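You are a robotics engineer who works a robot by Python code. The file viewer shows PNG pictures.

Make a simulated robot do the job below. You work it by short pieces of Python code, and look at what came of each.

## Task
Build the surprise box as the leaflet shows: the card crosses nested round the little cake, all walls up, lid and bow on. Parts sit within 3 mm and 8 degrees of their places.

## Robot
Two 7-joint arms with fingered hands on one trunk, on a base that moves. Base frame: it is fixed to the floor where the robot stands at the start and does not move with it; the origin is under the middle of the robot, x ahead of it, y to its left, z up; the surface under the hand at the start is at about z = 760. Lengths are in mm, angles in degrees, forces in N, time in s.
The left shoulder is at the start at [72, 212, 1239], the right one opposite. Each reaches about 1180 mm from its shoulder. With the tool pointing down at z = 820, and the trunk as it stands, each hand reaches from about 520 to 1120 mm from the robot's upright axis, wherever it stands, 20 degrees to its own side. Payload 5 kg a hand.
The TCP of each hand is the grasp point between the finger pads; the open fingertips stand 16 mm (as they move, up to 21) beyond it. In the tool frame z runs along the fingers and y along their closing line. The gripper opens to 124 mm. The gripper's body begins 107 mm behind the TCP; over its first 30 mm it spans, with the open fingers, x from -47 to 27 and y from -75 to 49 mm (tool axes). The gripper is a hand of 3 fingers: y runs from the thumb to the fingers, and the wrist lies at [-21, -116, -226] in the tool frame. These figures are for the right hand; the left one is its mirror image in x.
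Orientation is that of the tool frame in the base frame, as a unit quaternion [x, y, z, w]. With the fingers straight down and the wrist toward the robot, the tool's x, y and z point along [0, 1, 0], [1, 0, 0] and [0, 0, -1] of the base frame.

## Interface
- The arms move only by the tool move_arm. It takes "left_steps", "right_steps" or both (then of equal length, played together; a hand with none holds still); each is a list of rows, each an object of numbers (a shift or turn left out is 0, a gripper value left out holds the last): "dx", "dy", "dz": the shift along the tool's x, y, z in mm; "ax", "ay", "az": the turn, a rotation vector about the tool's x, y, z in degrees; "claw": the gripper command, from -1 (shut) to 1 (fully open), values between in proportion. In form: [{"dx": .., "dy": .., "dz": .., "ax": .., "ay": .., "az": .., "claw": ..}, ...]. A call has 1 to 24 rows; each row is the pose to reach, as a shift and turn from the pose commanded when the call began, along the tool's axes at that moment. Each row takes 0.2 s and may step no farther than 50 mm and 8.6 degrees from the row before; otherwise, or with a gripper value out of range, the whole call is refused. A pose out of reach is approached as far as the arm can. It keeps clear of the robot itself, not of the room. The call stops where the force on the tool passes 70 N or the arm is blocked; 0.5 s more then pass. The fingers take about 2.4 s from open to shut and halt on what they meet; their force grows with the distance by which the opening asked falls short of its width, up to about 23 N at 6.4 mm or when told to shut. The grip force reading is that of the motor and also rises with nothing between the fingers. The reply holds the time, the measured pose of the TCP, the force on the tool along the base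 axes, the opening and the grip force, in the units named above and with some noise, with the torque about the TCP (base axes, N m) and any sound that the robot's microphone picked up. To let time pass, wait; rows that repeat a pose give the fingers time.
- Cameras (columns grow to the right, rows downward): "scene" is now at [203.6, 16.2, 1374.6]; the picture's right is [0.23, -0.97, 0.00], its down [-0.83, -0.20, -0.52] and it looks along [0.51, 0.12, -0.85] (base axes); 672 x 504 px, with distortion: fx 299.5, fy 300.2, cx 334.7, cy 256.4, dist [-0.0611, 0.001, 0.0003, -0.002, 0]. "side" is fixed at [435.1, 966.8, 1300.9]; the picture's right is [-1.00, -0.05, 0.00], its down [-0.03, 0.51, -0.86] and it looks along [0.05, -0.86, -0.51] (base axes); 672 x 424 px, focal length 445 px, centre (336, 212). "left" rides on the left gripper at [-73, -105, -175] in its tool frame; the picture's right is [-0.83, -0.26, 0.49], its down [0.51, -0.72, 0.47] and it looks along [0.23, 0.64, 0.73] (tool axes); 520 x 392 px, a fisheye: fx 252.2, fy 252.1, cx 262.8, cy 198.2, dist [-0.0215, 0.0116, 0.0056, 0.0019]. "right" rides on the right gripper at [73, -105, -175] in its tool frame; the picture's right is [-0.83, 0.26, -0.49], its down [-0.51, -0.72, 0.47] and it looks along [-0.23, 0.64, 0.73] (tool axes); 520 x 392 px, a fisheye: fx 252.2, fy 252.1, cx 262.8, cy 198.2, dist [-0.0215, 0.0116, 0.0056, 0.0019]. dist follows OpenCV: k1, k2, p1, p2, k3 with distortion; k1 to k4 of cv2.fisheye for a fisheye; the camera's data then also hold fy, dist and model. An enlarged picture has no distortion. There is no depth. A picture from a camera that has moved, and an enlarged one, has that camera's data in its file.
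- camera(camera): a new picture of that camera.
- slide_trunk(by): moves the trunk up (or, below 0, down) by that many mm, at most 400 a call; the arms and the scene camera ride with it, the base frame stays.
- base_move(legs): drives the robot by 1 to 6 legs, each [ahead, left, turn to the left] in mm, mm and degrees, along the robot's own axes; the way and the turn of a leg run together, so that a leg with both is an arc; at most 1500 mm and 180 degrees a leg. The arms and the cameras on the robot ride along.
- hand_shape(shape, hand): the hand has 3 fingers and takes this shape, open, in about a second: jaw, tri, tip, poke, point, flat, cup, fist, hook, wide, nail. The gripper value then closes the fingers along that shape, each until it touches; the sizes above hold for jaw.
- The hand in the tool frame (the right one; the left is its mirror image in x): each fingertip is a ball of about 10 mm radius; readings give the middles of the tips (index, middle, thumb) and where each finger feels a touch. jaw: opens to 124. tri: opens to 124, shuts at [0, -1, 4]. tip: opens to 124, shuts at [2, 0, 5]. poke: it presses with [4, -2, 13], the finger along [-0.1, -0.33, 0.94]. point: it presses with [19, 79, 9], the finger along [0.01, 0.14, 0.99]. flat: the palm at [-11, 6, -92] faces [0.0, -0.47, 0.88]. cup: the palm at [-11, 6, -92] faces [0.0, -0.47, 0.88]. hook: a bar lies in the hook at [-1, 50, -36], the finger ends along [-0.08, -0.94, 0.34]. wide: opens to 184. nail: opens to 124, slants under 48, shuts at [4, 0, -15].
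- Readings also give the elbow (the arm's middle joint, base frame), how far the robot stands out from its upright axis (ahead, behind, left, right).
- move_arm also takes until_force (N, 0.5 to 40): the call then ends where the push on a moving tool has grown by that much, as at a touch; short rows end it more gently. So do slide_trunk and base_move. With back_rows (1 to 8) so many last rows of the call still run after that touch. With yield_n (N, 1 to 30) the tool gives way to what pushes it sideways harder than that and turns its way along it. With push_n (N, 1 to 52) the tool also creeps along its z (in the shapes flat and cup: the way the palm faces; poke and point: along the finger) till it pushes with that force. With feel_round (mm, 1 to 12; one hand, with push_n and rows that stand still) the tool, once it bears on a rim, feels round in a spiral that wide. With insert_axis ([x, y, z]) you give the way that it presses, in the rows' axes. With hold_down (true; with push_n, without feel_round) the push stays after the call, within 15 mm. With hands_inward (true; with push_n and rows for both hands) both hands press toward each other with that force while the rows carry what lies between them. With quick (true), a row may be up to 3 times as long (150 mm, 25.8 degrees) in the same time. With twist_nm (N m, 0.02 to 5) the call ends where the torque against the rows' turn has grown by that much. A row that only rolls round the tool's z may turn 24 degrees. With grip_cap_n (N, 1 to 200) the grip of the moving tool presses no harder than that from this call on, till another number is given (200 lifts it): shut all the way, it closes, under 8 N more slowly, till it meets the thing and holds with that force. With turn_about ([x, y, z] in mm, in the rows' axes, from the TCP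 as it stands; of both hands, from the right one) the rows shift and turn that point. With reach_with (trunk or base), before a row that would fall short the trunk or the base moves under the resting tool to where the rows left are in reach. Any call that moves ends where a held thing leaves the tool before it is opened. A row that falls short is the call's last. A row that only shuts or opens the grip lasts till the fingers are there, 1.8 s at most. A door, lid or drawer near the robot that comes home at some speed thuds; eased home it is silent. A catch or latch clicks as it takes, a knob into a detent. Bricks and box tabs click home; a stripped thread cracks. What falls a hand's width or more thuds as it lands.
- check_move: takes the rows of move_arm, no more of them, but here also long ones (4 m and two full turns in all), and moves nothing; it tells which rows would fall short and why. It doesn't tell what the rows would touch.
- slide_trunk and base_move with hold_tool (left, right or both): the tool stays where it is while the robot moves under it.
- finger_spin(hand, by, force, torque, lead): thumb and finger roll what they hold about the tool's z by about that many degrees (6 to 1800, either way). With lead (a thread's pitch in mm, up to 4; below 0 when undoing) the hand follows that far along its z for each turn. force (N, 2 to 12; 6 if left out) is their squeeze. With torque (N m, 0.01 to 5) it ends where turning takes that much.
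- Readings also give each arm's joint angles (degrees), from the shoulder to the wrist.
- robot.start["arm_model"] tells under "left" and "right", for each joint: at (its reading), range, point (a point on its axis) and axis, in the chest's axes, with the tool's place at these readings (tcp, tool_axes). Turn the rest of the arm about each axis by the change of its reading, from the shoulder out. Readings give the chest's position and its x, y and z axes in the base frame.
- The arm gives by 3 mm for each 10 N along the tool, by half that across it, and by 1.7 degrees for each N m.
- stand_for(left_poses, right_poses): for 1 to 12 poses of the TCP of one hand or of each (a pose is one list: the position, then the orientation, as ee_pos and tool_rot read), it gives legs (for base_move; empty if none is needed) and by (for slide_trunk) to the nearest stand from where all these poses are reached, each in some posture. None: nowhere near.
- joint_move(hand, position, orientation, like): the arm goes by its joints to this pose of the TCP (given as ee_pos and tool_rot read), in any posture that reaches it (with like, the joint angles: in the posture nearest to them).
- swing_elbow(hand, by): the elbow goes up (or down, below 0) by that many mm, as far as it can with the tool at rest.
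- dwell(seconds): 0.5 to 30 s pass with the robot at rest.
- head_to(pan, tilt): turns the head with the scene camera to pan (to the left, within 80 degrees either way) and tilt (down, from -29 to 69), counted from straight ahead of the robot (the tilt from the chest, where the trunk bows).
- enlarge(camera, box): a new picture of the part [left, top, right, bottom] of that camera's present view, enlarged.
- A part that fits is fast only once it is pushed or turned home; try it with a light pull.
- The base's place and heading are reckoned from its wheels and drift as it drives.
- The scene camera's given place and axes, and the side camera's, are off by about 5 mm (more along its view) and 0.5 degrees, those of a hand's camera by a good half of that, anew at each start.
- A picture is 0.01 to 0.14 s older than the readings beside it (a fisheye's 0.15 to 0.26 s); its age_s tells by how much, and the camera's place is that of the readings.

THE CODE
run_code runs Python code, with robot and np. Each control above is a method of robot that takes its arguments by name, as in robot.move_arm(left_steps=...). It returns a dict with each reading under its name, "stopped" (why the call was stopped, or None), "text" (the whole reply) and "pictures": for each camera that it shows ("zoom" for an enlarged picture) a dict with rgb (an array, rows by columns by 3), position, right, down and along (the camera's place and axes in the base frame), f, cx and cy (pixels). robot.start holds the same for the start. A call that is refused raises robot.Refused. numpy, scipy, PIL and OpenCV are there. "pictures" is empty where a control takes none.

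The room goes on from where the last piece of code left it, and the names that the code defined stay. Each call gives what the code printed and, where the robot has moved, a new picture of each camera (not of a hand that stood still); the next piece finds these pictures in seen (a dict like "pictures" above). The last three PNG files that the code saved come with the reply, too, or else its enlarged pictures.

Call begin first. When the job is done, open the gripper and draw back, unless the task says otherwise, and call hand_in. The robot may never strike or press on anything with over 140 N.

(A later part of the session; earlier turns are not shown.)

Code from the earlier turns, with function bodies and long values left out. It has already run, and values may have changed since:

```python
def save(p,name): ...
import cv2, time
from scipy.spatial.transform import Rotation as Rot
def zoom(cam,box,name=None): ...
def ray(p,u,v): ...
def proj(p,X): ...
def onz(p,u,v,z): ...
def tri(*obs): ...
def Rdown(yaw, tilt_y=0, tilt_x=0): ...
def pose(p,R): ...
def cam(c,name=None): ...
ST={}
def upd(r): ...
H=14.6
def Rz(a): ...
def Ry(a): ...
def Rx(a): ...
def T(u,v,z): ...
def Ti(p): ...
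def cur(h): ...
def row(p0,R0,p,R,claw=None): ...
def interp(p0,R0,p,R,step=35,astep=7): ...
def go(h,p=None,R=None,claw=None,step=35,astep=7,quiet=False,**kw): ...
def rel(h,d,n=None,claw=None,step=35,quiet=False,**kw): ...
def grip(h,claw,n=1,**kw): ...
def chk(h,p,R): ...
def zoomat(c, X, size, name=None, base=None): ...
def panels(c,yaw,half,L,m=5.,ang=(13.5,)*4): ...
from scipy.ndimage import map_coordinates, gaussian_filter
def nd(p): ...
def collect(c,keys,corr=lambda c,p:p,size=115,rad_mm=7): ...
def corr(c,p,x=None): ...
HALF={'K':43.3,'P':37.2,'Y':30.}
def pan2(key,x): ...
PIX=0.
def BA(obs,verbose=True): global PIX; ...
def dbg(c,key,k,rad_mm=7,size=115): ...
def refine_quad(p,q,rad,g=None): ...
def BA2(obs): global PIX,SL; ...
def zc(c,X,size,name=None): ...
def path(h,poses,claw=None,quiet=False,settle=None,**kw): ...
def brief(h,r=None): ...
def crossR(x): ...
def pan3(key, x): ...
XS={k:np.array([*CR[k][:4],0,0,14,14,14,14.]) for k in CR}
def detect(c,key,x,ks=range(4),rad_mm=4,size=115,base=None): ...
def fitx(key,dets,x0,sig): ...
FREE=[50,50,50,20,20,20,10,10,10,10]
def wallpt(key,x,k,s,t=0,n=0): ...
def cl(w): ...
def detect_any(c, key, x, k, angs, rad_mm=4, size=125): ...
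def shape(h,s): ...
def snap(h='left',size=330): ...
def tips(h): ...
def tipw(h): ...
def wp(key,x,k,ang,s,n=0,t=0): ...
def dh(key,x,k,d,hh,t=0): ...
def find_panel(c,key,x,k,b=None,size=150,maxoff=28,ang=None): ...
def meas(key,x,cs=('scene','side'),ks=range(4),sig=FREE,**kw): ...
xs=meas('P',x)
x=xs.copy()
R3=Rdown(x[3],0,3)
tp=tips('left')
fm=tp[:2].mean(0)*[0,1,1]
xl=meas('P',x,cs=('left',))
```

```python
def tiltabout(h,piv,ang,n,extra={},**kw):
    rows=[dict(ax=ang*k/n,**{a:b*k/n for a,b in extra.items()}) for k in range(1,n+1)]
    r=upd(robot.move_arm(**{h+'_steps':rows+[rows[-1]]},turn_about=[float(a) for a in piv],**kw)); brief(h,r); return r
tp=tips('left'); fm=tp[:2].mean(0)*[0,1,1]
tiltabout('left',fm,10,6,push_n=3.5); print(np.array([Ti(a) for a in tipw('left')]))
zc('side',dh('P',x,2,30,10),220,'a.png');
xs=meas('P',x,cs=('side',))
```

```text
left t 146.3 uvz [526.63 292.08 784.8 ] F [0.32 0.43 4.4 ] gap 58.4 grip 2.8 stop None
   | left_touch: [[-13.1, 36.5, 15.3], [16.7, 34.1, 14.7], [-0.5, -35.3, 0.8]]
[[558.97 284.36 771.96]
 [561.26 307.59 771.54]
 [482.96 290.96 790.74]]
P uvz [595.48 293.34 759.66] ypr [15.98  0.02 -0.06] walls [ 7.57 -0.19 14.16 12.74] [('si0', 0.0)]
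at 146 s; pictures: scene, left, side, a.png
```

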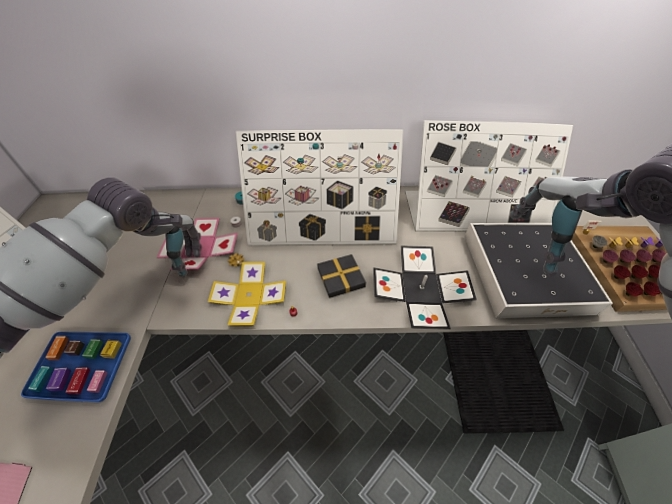

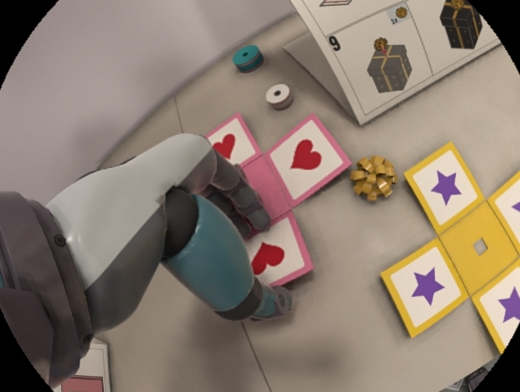

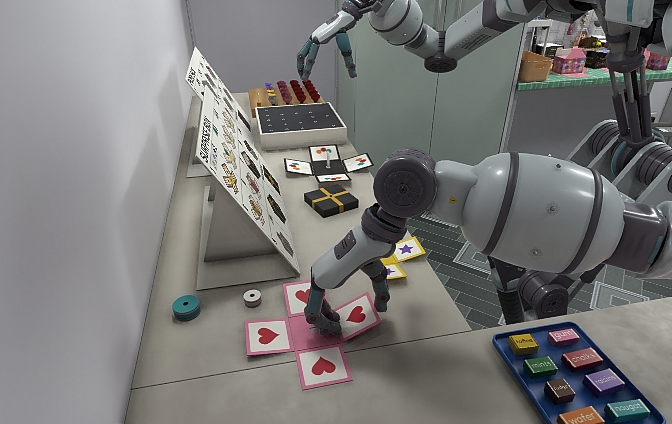

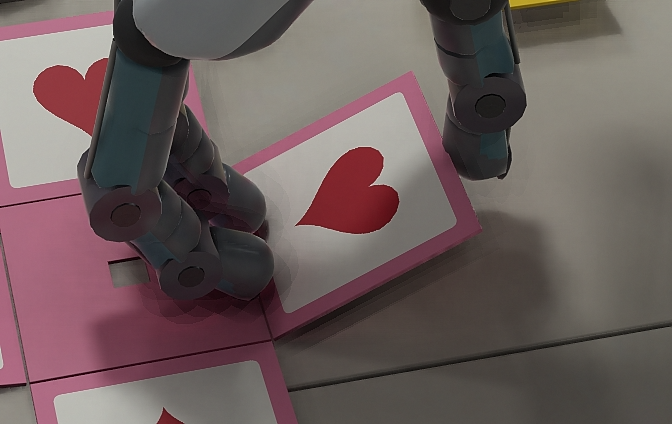

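```python
tp=tips('left'); fm=tp[:2].mean(0)*[0,1,1]
tiltabout('left',fm,7,5,push_n=3.5)
r=rel('left',[0,0,1.5],claw=cl(78),settle=3); r=rel('left',T(-4,0,0),quiet=True); r=rel('left',[0,0,60],quiet=True)
go('left',T(500,300,880),Rdown(H,0,0),quiet=True)
x0=x.copy(); x0[8]=32
xs=meas('P',x0,cs=('side','scene','left'))
zc('side',dh('P',x,2,-20,10),320,'a.png');
```

```text
left t 147.9 uvz [526.8  292.35 788.6 ] F [ 1.74 -0.45  3.3 ] gap 58.4 grip 2.2 stop None
   | left_touch: [[-13.6, 35.7, 14.7], [12.3, 35.9, 15.3], [0.9, -33.8, -0.3]]
left t 149.2 uvz [527.4  291.88 792.8 ] F [-4.66 -0.44 10.6 ] gap 79.0 grip 0.1 stop None
   | left_mean force: [-3.0, -0.64, 9.06]
   | left_touch: [[-7.5, 50.6, 13.2], [9.9, 50.4, 15.2], -]
   off by 2.5 0.3
P uvz [599.62 298.4  760.62] ypr [22.54 -0.05  0.05] walls [ 5.48 -0.19 30.72 12.64] [('si0', 0.09), ('si2', 0.11), ('si3', 0.1), ('sc0', 0.05), ('sc2', 0.1), ('sc3', 0.06), ('le2', 0.19), ('le3', 0.5)]
at 153 s; pictures: scene, left, side, a.png
```

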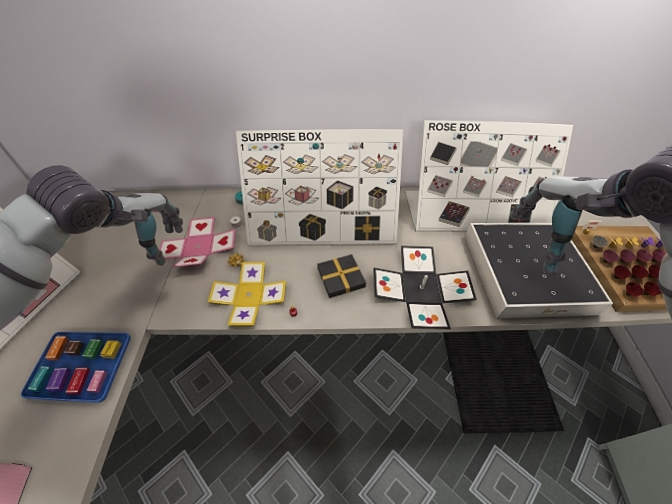

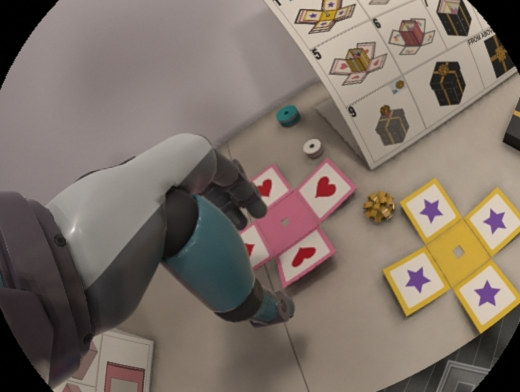

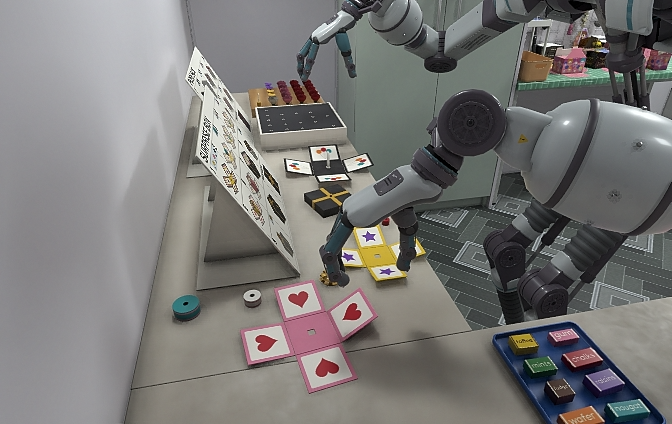

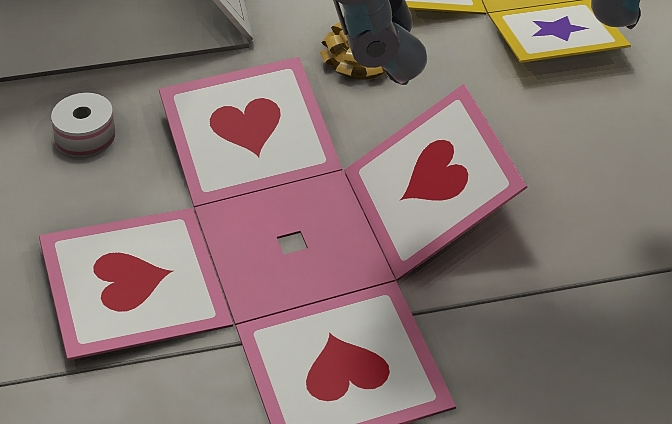

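```python
XS['P']=xs.copy(); x=xs.copy(); x[4:6]=0
Rp=Rdown(x[3],0,-30); pp=wallpt('P',x,2,57,0,-.75)
go('left',pp-Rp@[0,0,70],Rp,claw=cl(35)); grip('left',cl(35),2); print(tips('left'),ST['left_elbow'])
if ST['left_elbow'][2]<990: r=upd(robot.swing_elbow(hand='left',by=float(1000-ST['left_elbow'][2]))); print(ST['left_elbow'])
go('left',pp-Rp@[0,0,30],Rp,step=10)
xl=meas('P',x,cs=('left',))
zc('side',pp,260,'a.png');
```

```text
left t 154.7 uvz [477.98 280.68 849.3 ] F [ 0.46  0.19 -0.5 ] gap 35.1 grip 0.0 stop None
   | left_mean force: [-0.26, 0.24, 0.16]
left t 155.2 uvz [478.08 280.65 849.2 ] F [0.03 0.51 0.7 ] gap 35.2 grip 0.1 stop None
   | left_mean force: [0.01, -0.02, -0.09]
[[ -6.9  27.1   4.9]
 [ 15.3  26.7   5.5]
 [  0.6 -29.3   4.1]] [-233.9, 471.3, 972.1]
[-223.6, 493.0, 1003.8]
left t 157.4 uvz [497.34 285.14 814.8 ] F [-0.36  0.2   0.3 ] gap 35.2 grip 0.0 stop None
   | left_mean force: [-0.08, 0.37, -0.31]
P uvz [602.31 299.67 760.84] ypr [22.43 -0.44  0.17] walls [ 5.06 -0.19 30.72 12.89] [('le0', 5.09), ('le3', 0.2)]
at 157 s; pictures: scene, left, side, a.png
```

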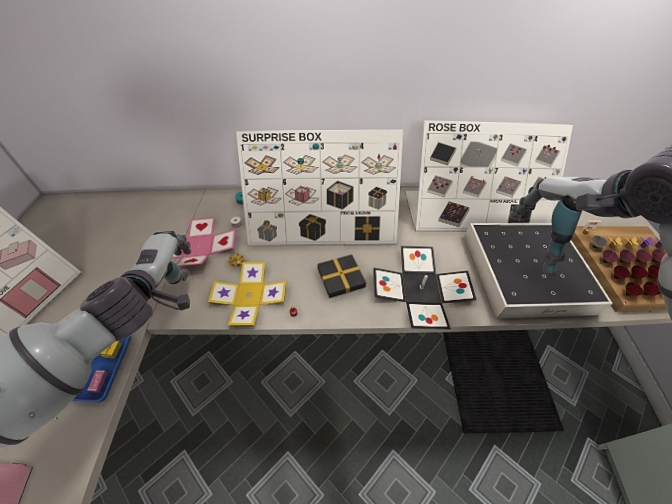

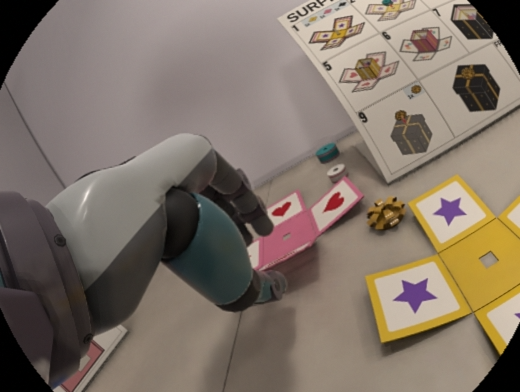

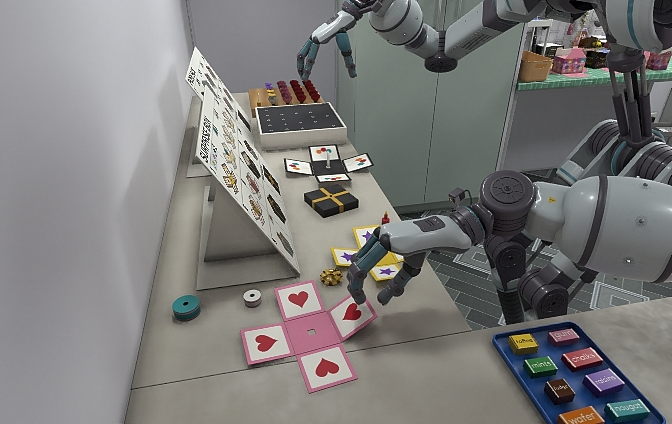

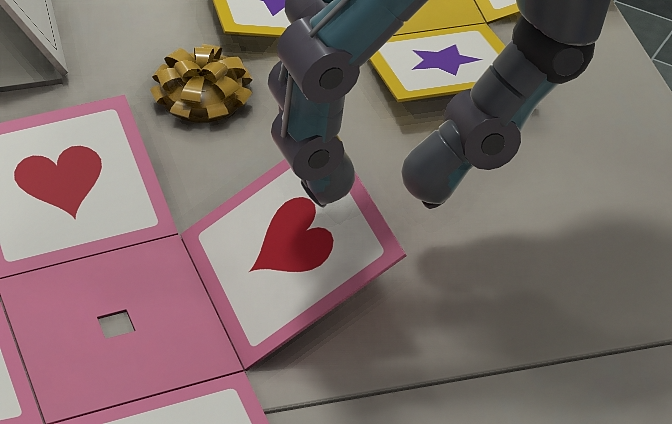

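```python
go('left',pp-Rp@[0,0,4.5]+[0,0,2],Rp,step=6)
r=grip('left',cl(18),2,grip_cap_n=8)
r=grip('left',-1,3,grip_cap_n=8); print(tips('left'))
x0=x.copy(); x0[8]=38
xs=meas('P',x0,cs=('side','scene'))
zc('side',pp+T(40,0,-10),300,'a.png');
```

```text
left t 158.6 uvz [511.64 286.9  795.6 ] F [ 0.46  0.19 -1.  ] gap 35.2 grip 0.1 stop None
   | left_mean force: [0.3, -0.16, 0.07]
left t 160.1 uvz [511.52 286.82 795.8 ] F [ 0.59  0.67 -0.5 ] gap 19.4 grip 0.0 stop None
   | left_mean force: [0.07, -0.14, -0.06]
left t 161.5 uvz [511.26 287.41 796.5 ] F [0.44 0.09 2.7 ] gap 0.7 grip 7.7 stop None
   | left_mean force: [-0.02, 0.13, 0.54]
   | left_touch: [[-8.8, 2.1, 8.4], [16.5, 1.0, 7.6], [-0.8, -6.9, -5.9]]
[[ -9.1   7.7   5.8]
 [ 15.6   9.6   4. ]
 [ -0.4 -12.8   2.7]]
P uvz [599.55 297.88 760.63] ypr [22.27 -0.12  0.05] walls [ 5.47  0.37 38.   12.48] [('si0', 0.1), ('si1', 0.07), ('si3', 0.06), ('sc0', 0.04), ('sc3', 0.04)]
at 162 s; pictures: scene, left, side, a.png
```

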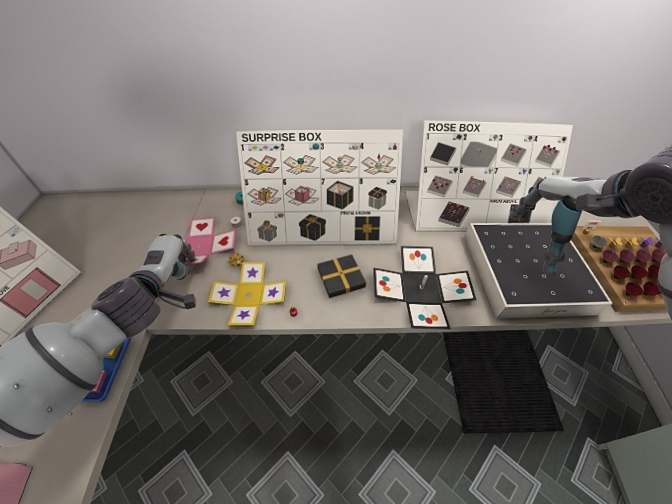

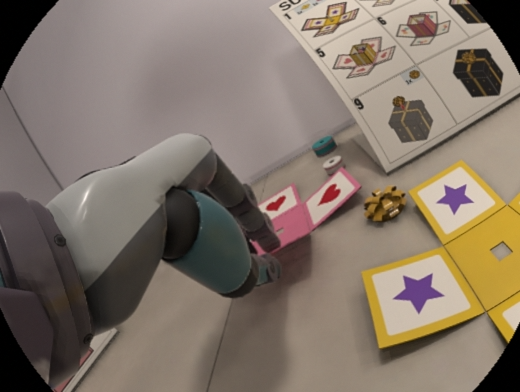

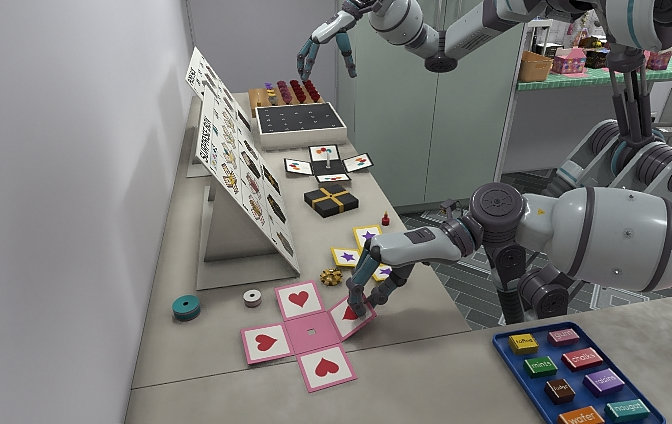

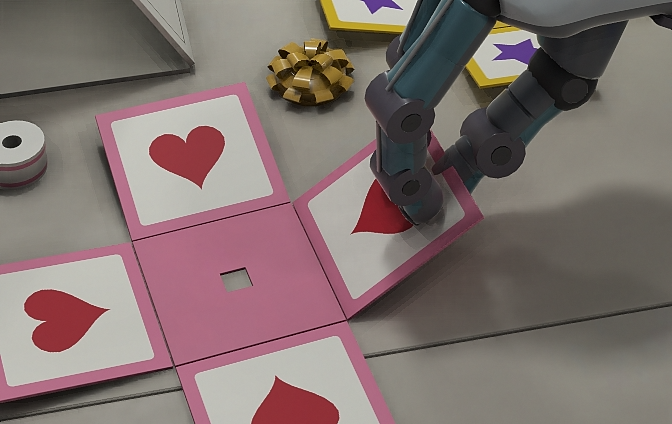

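```python
r=rel('left',[0,0,12],n=6)
x0=xs.copy(); x0[2]+=7; x0[4]=4
xs=meas('P',x0,cs=('side','scene'))
zc('side',pp+T(60,0,-10),330,'a.png');
```

```text
left t 163.5 uvz [510.6  287.27 807.8 ] F [0.34 0.12 0.7 ] gap 0.7 grip 8.3 stop None
   | left_mean force: [-0.07, -0.08, 0.58]
   | left_touch: [[-7.1, -1.4, 6.7], [15.3, 0.3, 6.4], [-0.2, -3.4, 1.7]]
P uvz [590.27 292.62 760.64] ypr [18.57 -0.08  0.03] walls [ 5.41  0.41 38.   12.48] [('si0', 0.11), ('si1', 0.05), ('si3', 0.09), ('sc0', 0.05), ('sc3', 0.09)]
at 164 s; pictures: scene, left, side, a.png
```

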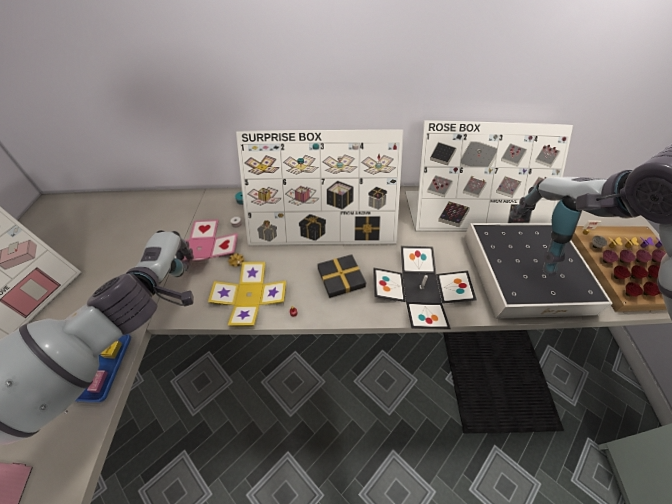

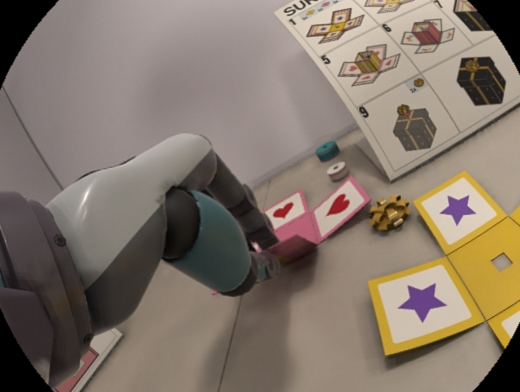

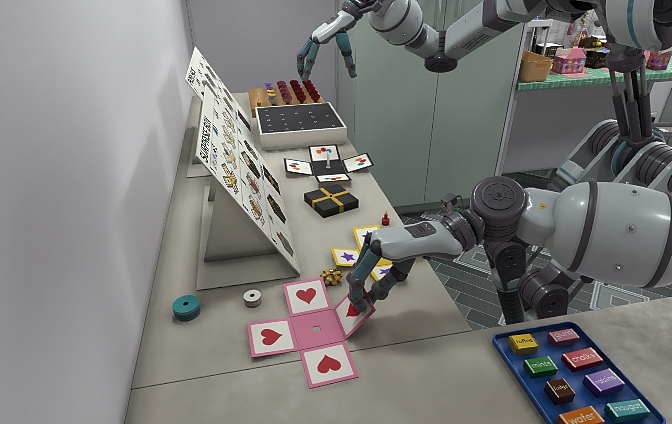

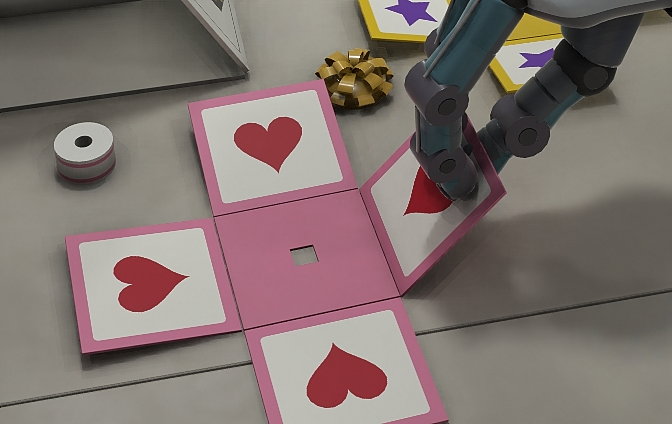

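```python
r=rel('left',[0,0,16],n=8)
x0=xs.copy(); x0[:3]+=T(-6,0,5); x0[4]=4; x0[8]=60
xs=meas('P',x0,cs=('side','scene'))
zc('side',pp+T(60,0,-10),330,'a.png');
```

```text
left t 165.6 uvz [510.81 286.9  825.2 ] F [ 0.91 -0.86 -1.2 ] gap 0.7 grip 8.5 stop None
   | left_mean force: [0.16, 0.02, -0.09]
   | left_touch: [[-8.0, -2.8, 4.4], [15.8, 0.0, 4.0], [-1.0, -2.3, 2.3]]
P uvz [578.9  288.98 764.47] ypr [16.58  5.29  0.46] walls [ 5.36  0.34 60.   12.77] [('si0', 0.09), ('si1', 0.05), ('si3', 0.07), ('sc0', 0.08), ('sc3', 0.03)]
at 166 s; pictures: scene, left, side, a.png
```

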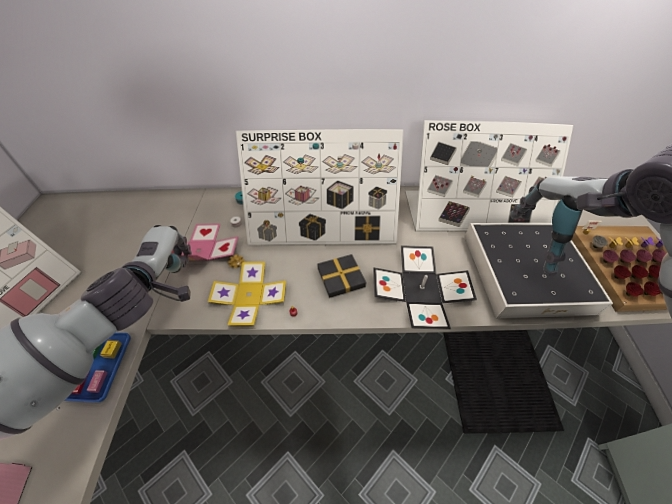

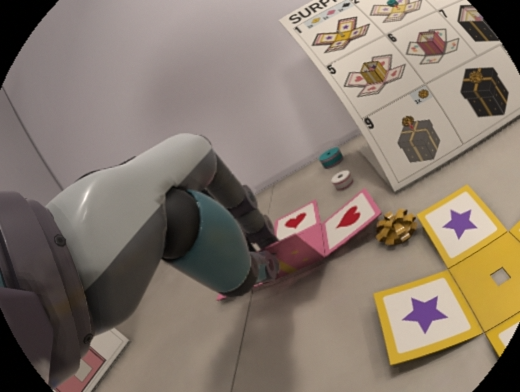

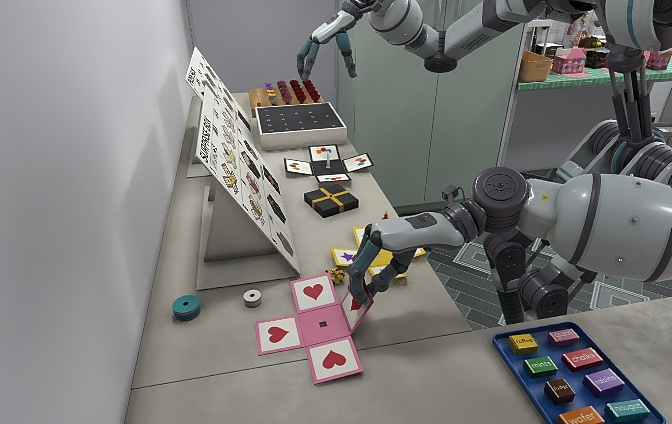

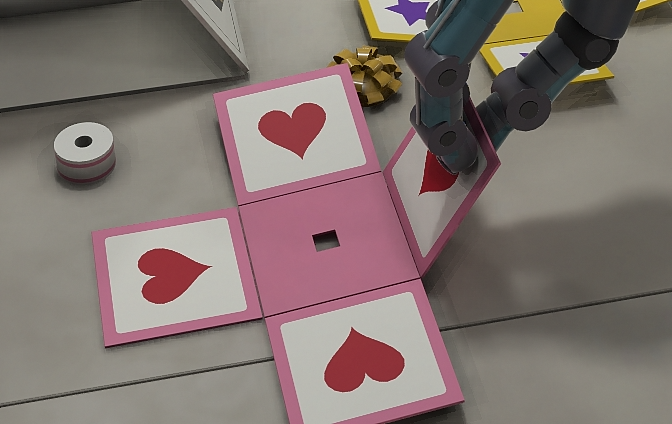

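```python
r=rel('left',T(0,25,0),n=5,quiet=True); r=rel('left',[0,0,14],n=7)
x0=xs.copy(); x0[:3]+=T(-2,25,10); x0[4]=8
xs=meas('P',x0,cs=('side','scene'),ks=[0,1,3])
zc('side',pp+T(60,20,-10),330,'a.png');
```

```text
left t 169.0 uvz [510.35 311.31 837.8 ] F [-0.21  0.37  0.3 ] gap 0.7 grip 7.8 stop None
   | left_mean force: [0.35, -0.05, 0.0]
   | left_touch: [[-7.4, -1.5, 3.9], [17.7, 1.0, 2.9], [-1.3, -3.4, 3.6]]
P uvz [573.21 313.42 772.43] ypr [15.89 10.73  0.41] walls [ 7.26  0.18 60.   12.69] [('si0', 0.08), ('si1', 0.08), ('si3', 0.07), ('sc0', 0.06), ('sc3', 0.07)]
at 169 s; pictures: scene, left, side, a.png
```

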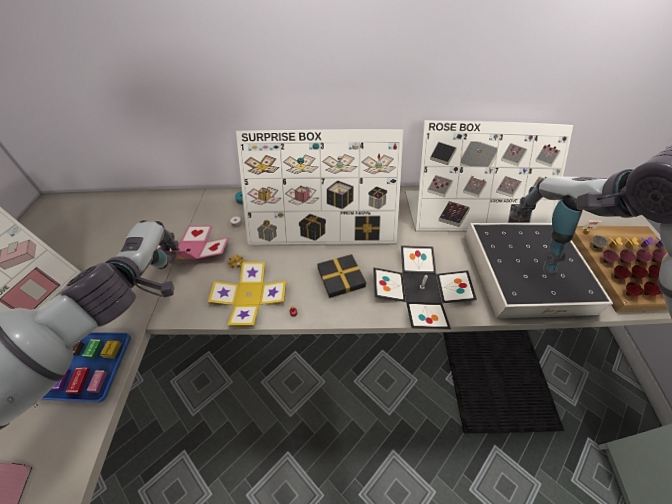

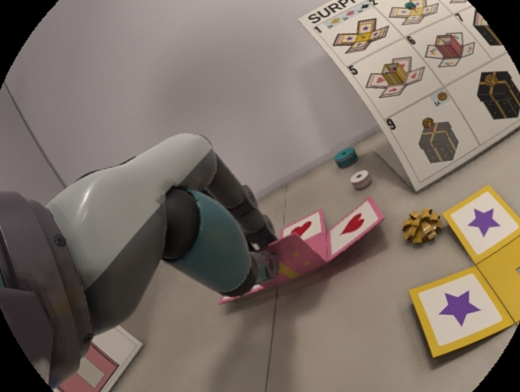

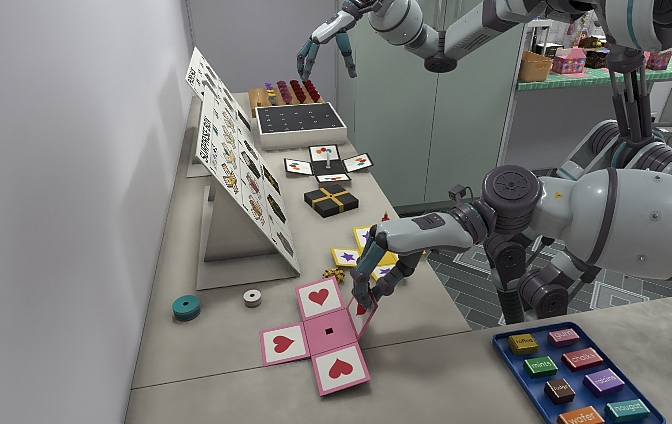

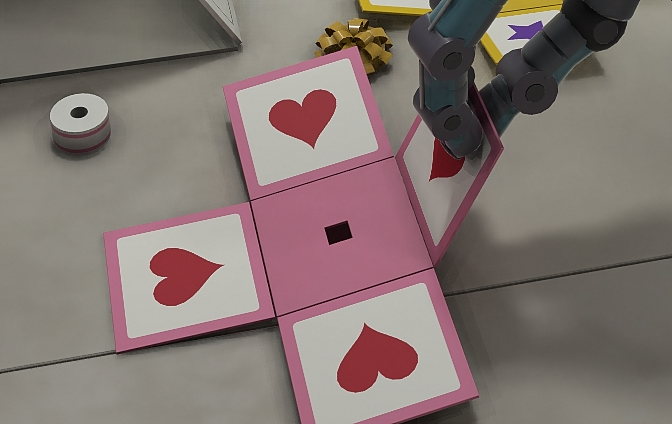

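```python
r=rel('left',[0,0,15],n=7)
x0=xs.copy(); x0[:3]+=T(-1,0,12); x0[4]=13
xs=meas('P',x0,cs=('side','scene'),ks=[0,1,3])
def rep(key,xs,h='left'):
    p,R=cur(h); pp=tipw(h); pin=(pp[0]+pp[1])/4+pp[2]/2; hg=wallpt(key,xs,2,0); d=pin-hg; dd=Rz(-xs[3])@d
    print('far tip',Ti(wallpt(key,xs,0,72)),'hinge',Ti(hg),'held wall',np.degrees(np.arctan2(dd[2],-dd[0])).round(1),'s',np.hypot(dd[0],dd[2]).round(1),'t',dd[1].round(1))
rep('P',xs)
zc('side',pp+T(60,20,10),330,'a.png');
```

```text
left t 170.9 uvz [510.86 311.69 852.2 ] F [-0.48  0.13 -0.4 ] gap 0.2 grip 7.8 stop None
   | left_mean force: [0.14, 0.25, -0.1]
   | left_touch: [[-8.2, -2.1, 3.7], [17.4, 0.1, 3.3], [-0.7, -2.6, 3.5]]
P uvz [571.46 313.76 782.42] ypr [16.59 16.2  -0.07] walls [ 7.3   0.22 60.   12.69] [('si0', 0.07), ('si1', 0.07), ('si3', 0.06), ('sc0', 0.04), ('sc3', 0.02)]
far tip [679.02 317.51 760.69] hinge [534.99 312.49 793.02] held wall 66.0 s 59.9 t 2.3
at 171 s; pictures: scene, left, side, a.png
```

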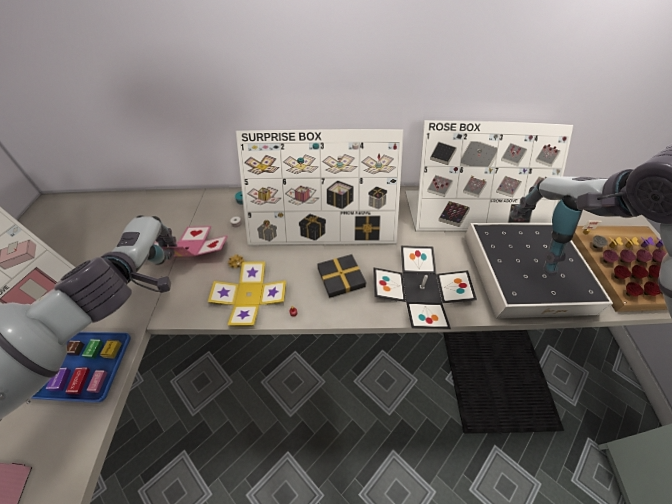

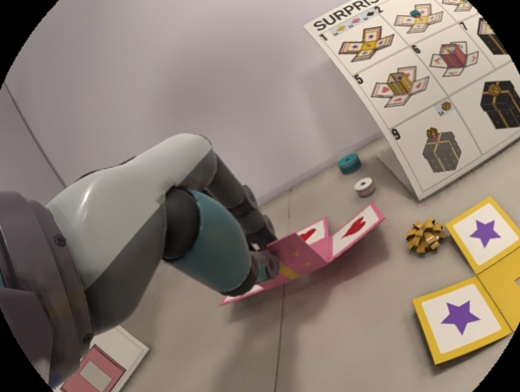

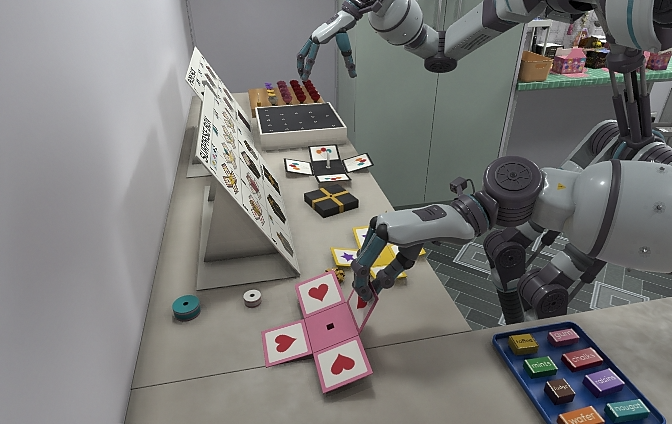

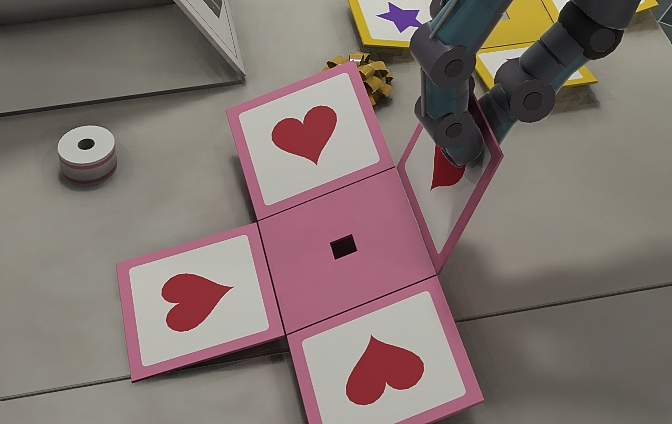

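```python
def wallframe(key,x,k):
    a=x[6+k]; R=crossR(x)@Rz(90*k)@Ry(-a); return wallpt(key,x,k,0),R
def holdoff(key,x,k,h):
    o,W=wallframe(key,x,k); p,R=cur(h); return W.T@(p-o),W.T@R
def handfor(key,x,k,O):
    o,W=wallframe(key,x,k); return o+W@O[0],W@O[1]
def tipped(key,c,yaw,kedge,ang,lift,held,k=2):
    # cross with centre c (flat), tipped by ang about hinge kedge, that hinge 'lift' above its flat height
    e=Rz(yaw+90*kedge)@np.array([1.,0,0]); ax=np.cross([0,0,1],e); Rr=Rot.from_rotvec(ax*np.radians(ang)).as_matrix()
    piv=np.array(c,float)+e*HALF[key]+[0,0,lift]; cc=piv+Rr@(-e*HALF[key]); R=Rr@Rz(yaw)
    x=np.zeros(10); x[:3]=cc; x[3:6]=Rot.from_matrix(R).as_euler('ZYX',degrees=True); x[6+k]=held; return x
xs[8]=49.8; O=holdoff('P',xs,2,'left'); print(O[0])
c0=T(565,335,760.7); yaw=16.
P=[handfor('P',tipped('P',c0,yaw,0,a,l,49.8),2,O) for a,l in [(17,10),(20,8),(25,6),(30,5),(35,4)]]
go('left',*P[0],step=6,quiet=True); path('left',P[1:])
x0=tipped('P',c0,yaw,0,35,4,49.8); x0[[6,7,9]]=[31,0,12.7]
xs=meas('P',x0,cs=('side','scene'),ks=[0,1,3]); rep('P',xs)
zc('side',xs[:3],330,'a.png');
```

```text
[63.88  0.02  2.02]
left t 173.9 uvz [538.62 334.95 871.6 ] F [-0.01 -0.82  0.1 ] gap 0.2 grip 7.8 stop None
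   | left_mean force: [0.02, 0.01, -0.05]
   | left_touch: [[-8.5, -2.5, 3.6], [17.2, -0.6, 4.1], [-1.2, -3.0, 4.4]]
P uvz [579.25 335.55 788.95] ypr [16.53 30.19  0.13] walls [22.92  0.   49.8  12.8 ] [('si0', 0.05), ('si3', 0.06), ('sc3', 0.06)]
far tip [683.46 339.01 760.73] hinge [546.42 334.44 808.05] held wall 81.0 s 60.2 t 3.0
at 174 s; pictures: scene, left, side, a.png
```

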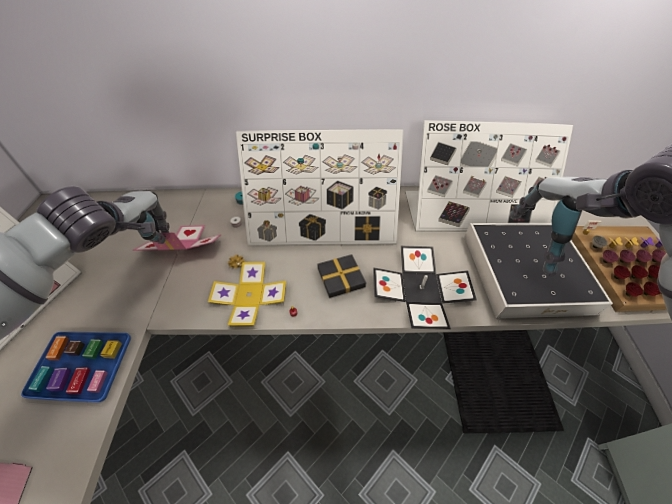

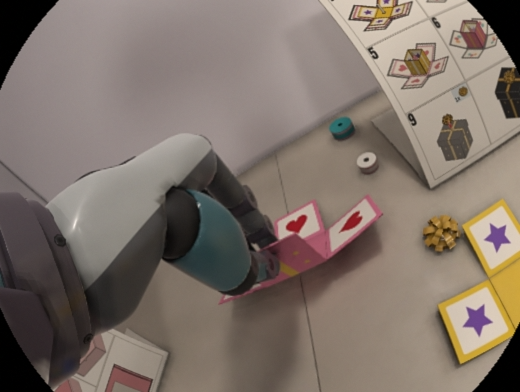

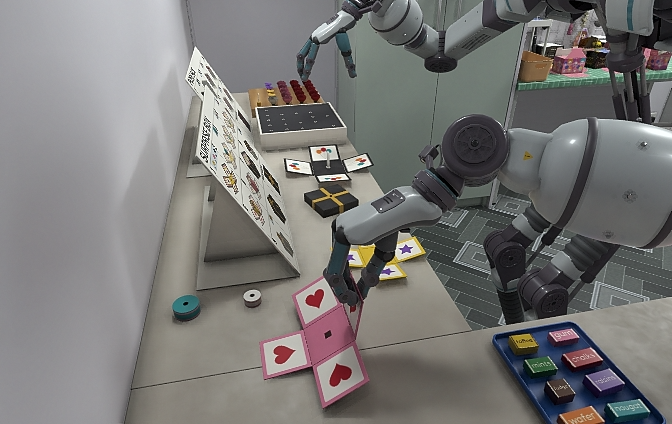

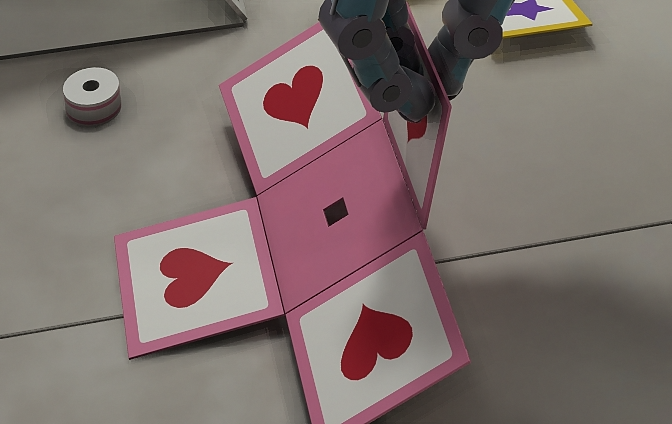

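```python
xs[8]=50.8; O=holdoff('P',xs,2,'left'); c0=T(574,336,760.7); yaw=16.5
P=[handfor('P',tipped('P',c0,yaw,0,a,l,50.8),2,O) for a,l in [(33,8),(36,7),(40,6),(44,5),(48,4),(52,4),(56,4),(60,4),(64,4)]]
path('left',P)
x0=tipped('P',c0,yaw,0,64,4,50.8); x0[[6,7,9]]=[61,0,12.7]
xs=meas('P',x0,cs=('side','scene'),ks=[0,1,3]); rep('P',xs)
zc('side',xs[:3],330,'a.png');
```

```text
left t 176.3 uvz [606.65 337.07 891.  ] F [0.54 0.48 0.  ] gap 0.2 grip 7.8 stop None
   | left_mean force: [0.02, 0.44, -0.83]
   | left_touch: [[-8.1, -3.3, 3.6], [16.4, 0.1, 4.2], [-1.0, -2.5, 3.3]]
P uvz [595.83 335.1  798.98] ypr [15.31 63.49 -1.11] walls [59.22  0.11 50.8  12.7 ] [('si0', 0.1), ('si1', 0.12)]
far tip [684.55 337.39 759.61] hinge [578.86 334.89 832.99] held wall 113.1 s 60.4 t 3.9
at 176 s; pictures: scene, left, side, a.png
```

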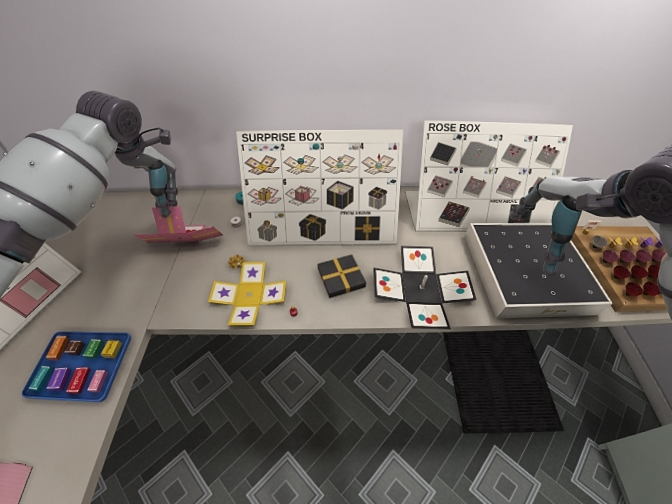

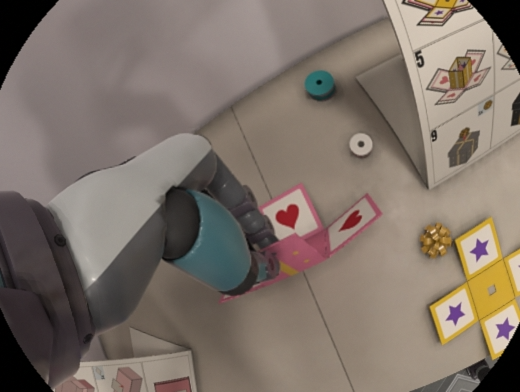

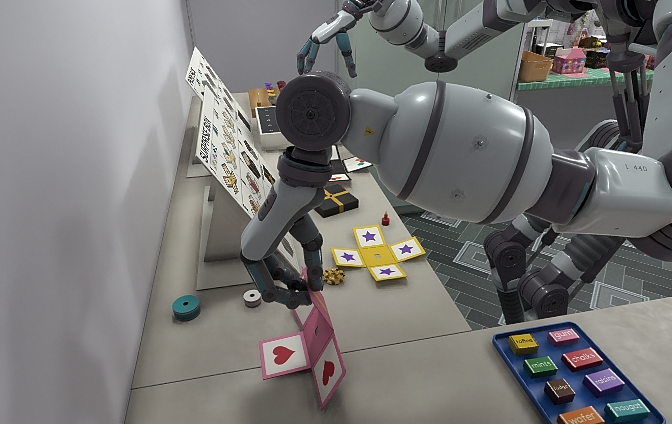

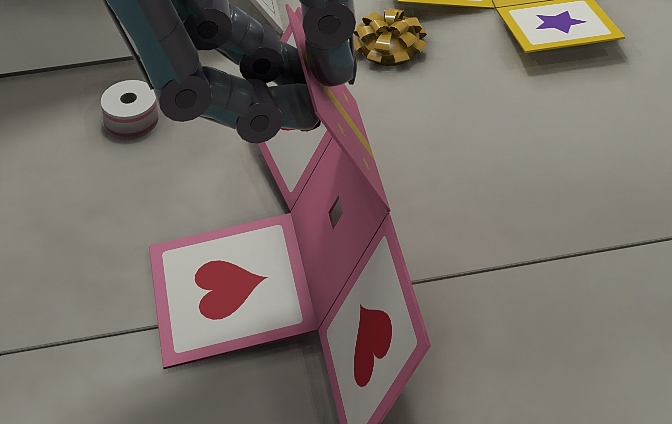

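```python
P=[handfor('P',tipped('P',c0,yaw,0,a,l,hd),2,O) for a,l,hd in [(58,3,51),(52,1,52),(46,0,54),(40,0,56),(34,0,59),(28,0,62),(22,0,65),(16,0,68),(11,0,70),(7,0,72),(4,0,73),(2,0.5,74)]]
path('left',P)
x0=tipped('P',c0,yaw,0,2,0,74); x0[[6,7,9]]=[59,0,12.7]
xs=meas('P',x0,cs=('side','scene'),ks=[0,1,3]); rep('P',xs)
zc('side',xs[:3],330,'a.png');
```

```text
left t 179.3 uvz [522.93 335.   826.3 ] F [1.29 0.18 0.7 ] gap 0.2 grip 7.8 stop None
   | left_mean force: [-0.12, -0.02, 0.11]
   | left_touch: [[-7.8, -2.0, 3.9], [15.5, 0.1, 2.8], [-1.4, -2.8, 3.0]]
P uvz [575.08 336.91 762.26] ypr [16.44  2.64  0.03] walls [59.48  0.   74.   12.81] [('si0', 0.1), ('si3', 0.17), ('sc0', 0.13), ('sc3', 0.1)]
far tip [652.38 339.36 820.78] hinge [537.14 335.69 764.01] held wall 74.6 s 60.0 t 2.0
at 179 s; pictures: scene, left, side, a.png
```

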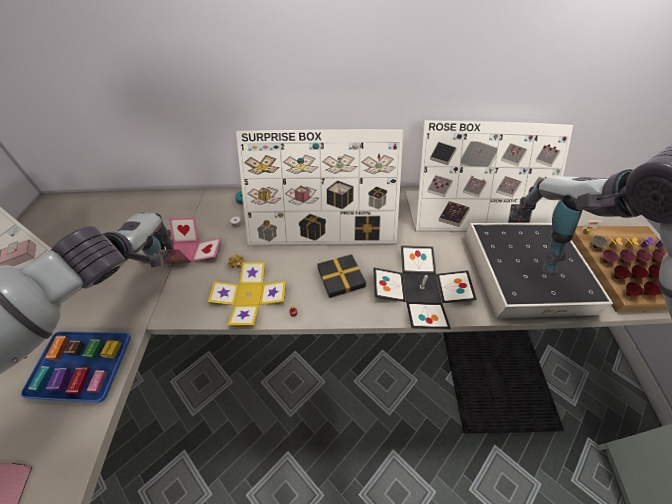

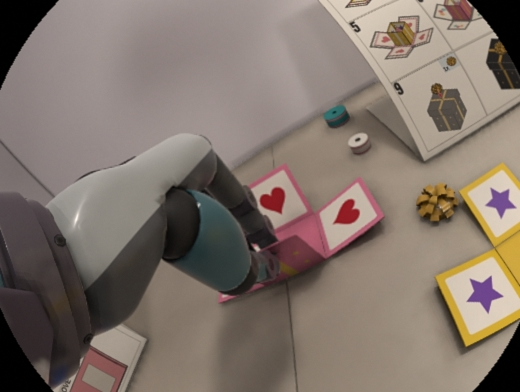

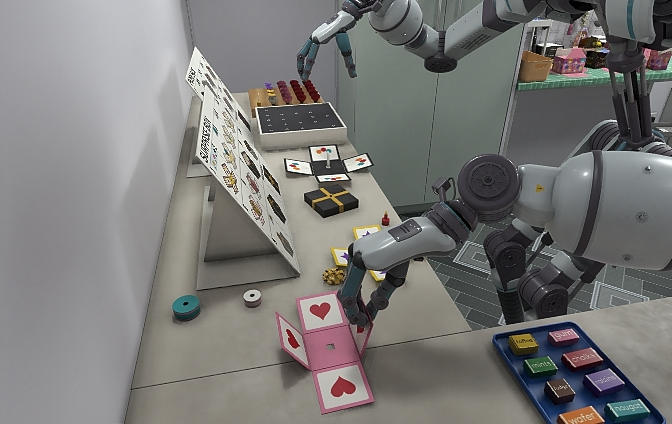

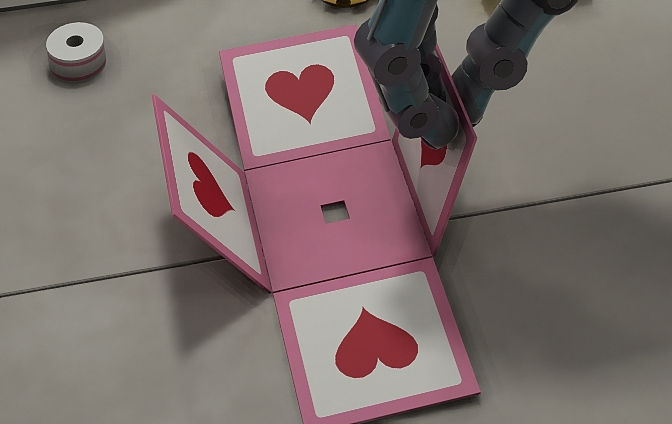

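```python
xs[8]=72; O=holdoff('P',xs,2,'left'); c0=T(575,337,760.7); yaw=16.4
P=[handfor('P',tipped('P',c0,yaw,1,a,l,hd),2,O) for a,l,hd in [(2,2,75),(5,2,77),(9,2,79),(13,2,80),(17,2,80),(21,2,80),(25,2,80),(29,2,80),(33,2,80),(35,2,80)]]
print(chk('left',*P[-1]))
path('left',P); print(ST['left_elbow'])
x0=tipped('P',c0,yaw,1,35,2,80); x0[[6,7,9]]=[59,32,12.7]
xs=meas('P',x0,cs=('side','scene'),ks=[0,1,3]); rep('P',xs)
zc('side',xs[:3],330,'a.png');
```

```text
every row is in reach
left fingertips at the last pose, as now bent (base frame): [[423.0, 493.0, 837.0], [418.0, 514.0, 825.0], [405.0, 493.0, 832.0]]
left t 181.8 uvz [527.23 378.11 838.  ] F [ 0.07 -0.53 -0.1 ] gap 0.2 grip 8.1 stop None
   | left_mean force: [0.21, -0.05, -0.46]
   | left_touch: [[-8.3, -1.7, 4.1], [16.3, -0.3, 2.6], [-1.4, -3.3, 4.6]]
[-195.2, 548.4, 1123.1]
P uvz [573.38 343.94 781.08] ypr [ 15.62   1.81 -32.73] walls [59.   32.   80.   12.21] [('si3', 0.01)]
far tip [649.45 378.67 830.61] hinge [535.4  343.26 782.28] held wall 79.7 s 51.9 t 34.2
at 182 s; pictures: scene, left, side, a.png
```

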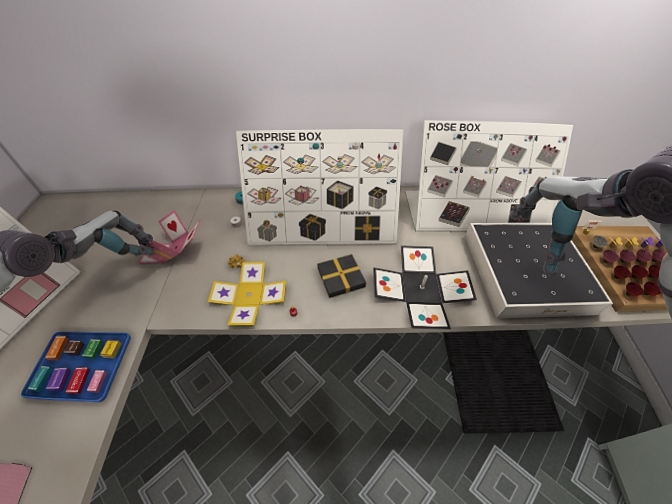

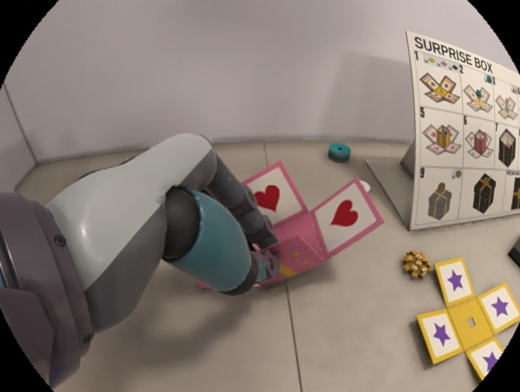

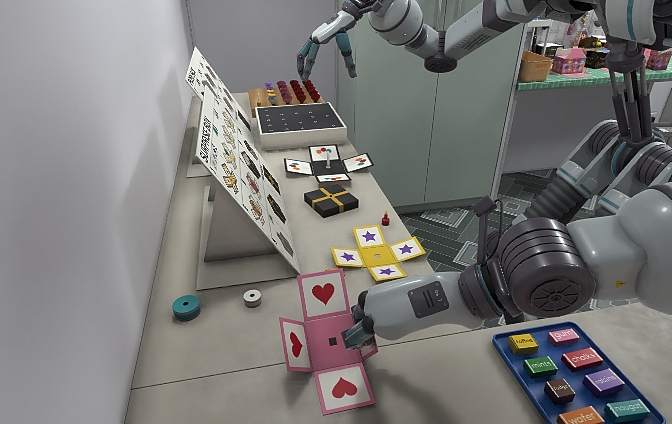

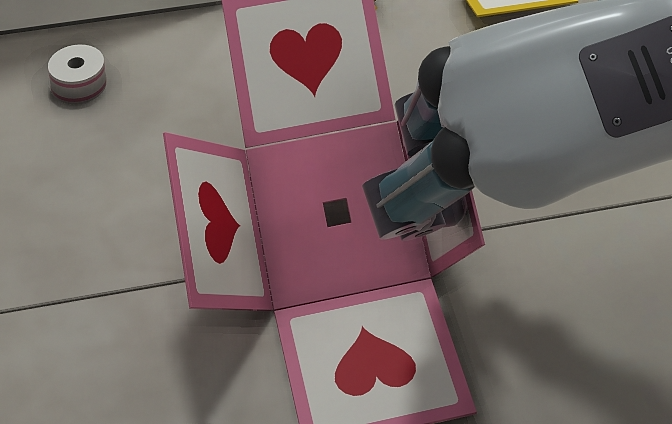

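```python
P=[handfor('P',tipped('P',c0,yaw,1,a,2,80),2,O) for a in [30,24,18,12,6,2]]+[handfor('P',tipped('P',c0,yaw,3,a,2,80),2,O) for a in [3,8,13,17]]
path('left',P); print(ST['left_elbow'],ST['left_joint angles'])
P=[handfor('P',tipped('P',c0,yaw,3,a,2,80),2,O) for a in [21,25,29,33,35]]
print(chk('left',*P[-1]))
```

```text
left t 184.3 uvz [528.92 315.15 832.7 ] F [-1.1   1.32  2.2 ] gap 0.3 grip 7.7 stop None
   | left_mean force: [-0.46, 0.98, 2.96]
   | left_touch: [[-8.4, -2.8, 5.5], [15.7, -0.4, 3.1], [-1.6, -3.0, 2.7]]
[-107.3, 511.9, 1013.3] [50.2, 60.0, -37.1, 117.5, 11.6, -73.0, 46.6]
every row is in reach
left fingertips at the last pose, as now bent (base frame): [[446.0, 416.0, 828.0], [442.0, 432.0, 844.0], [428.0, 417.0, 831.0]]
at 184 s; pictures: scene, left, side
```

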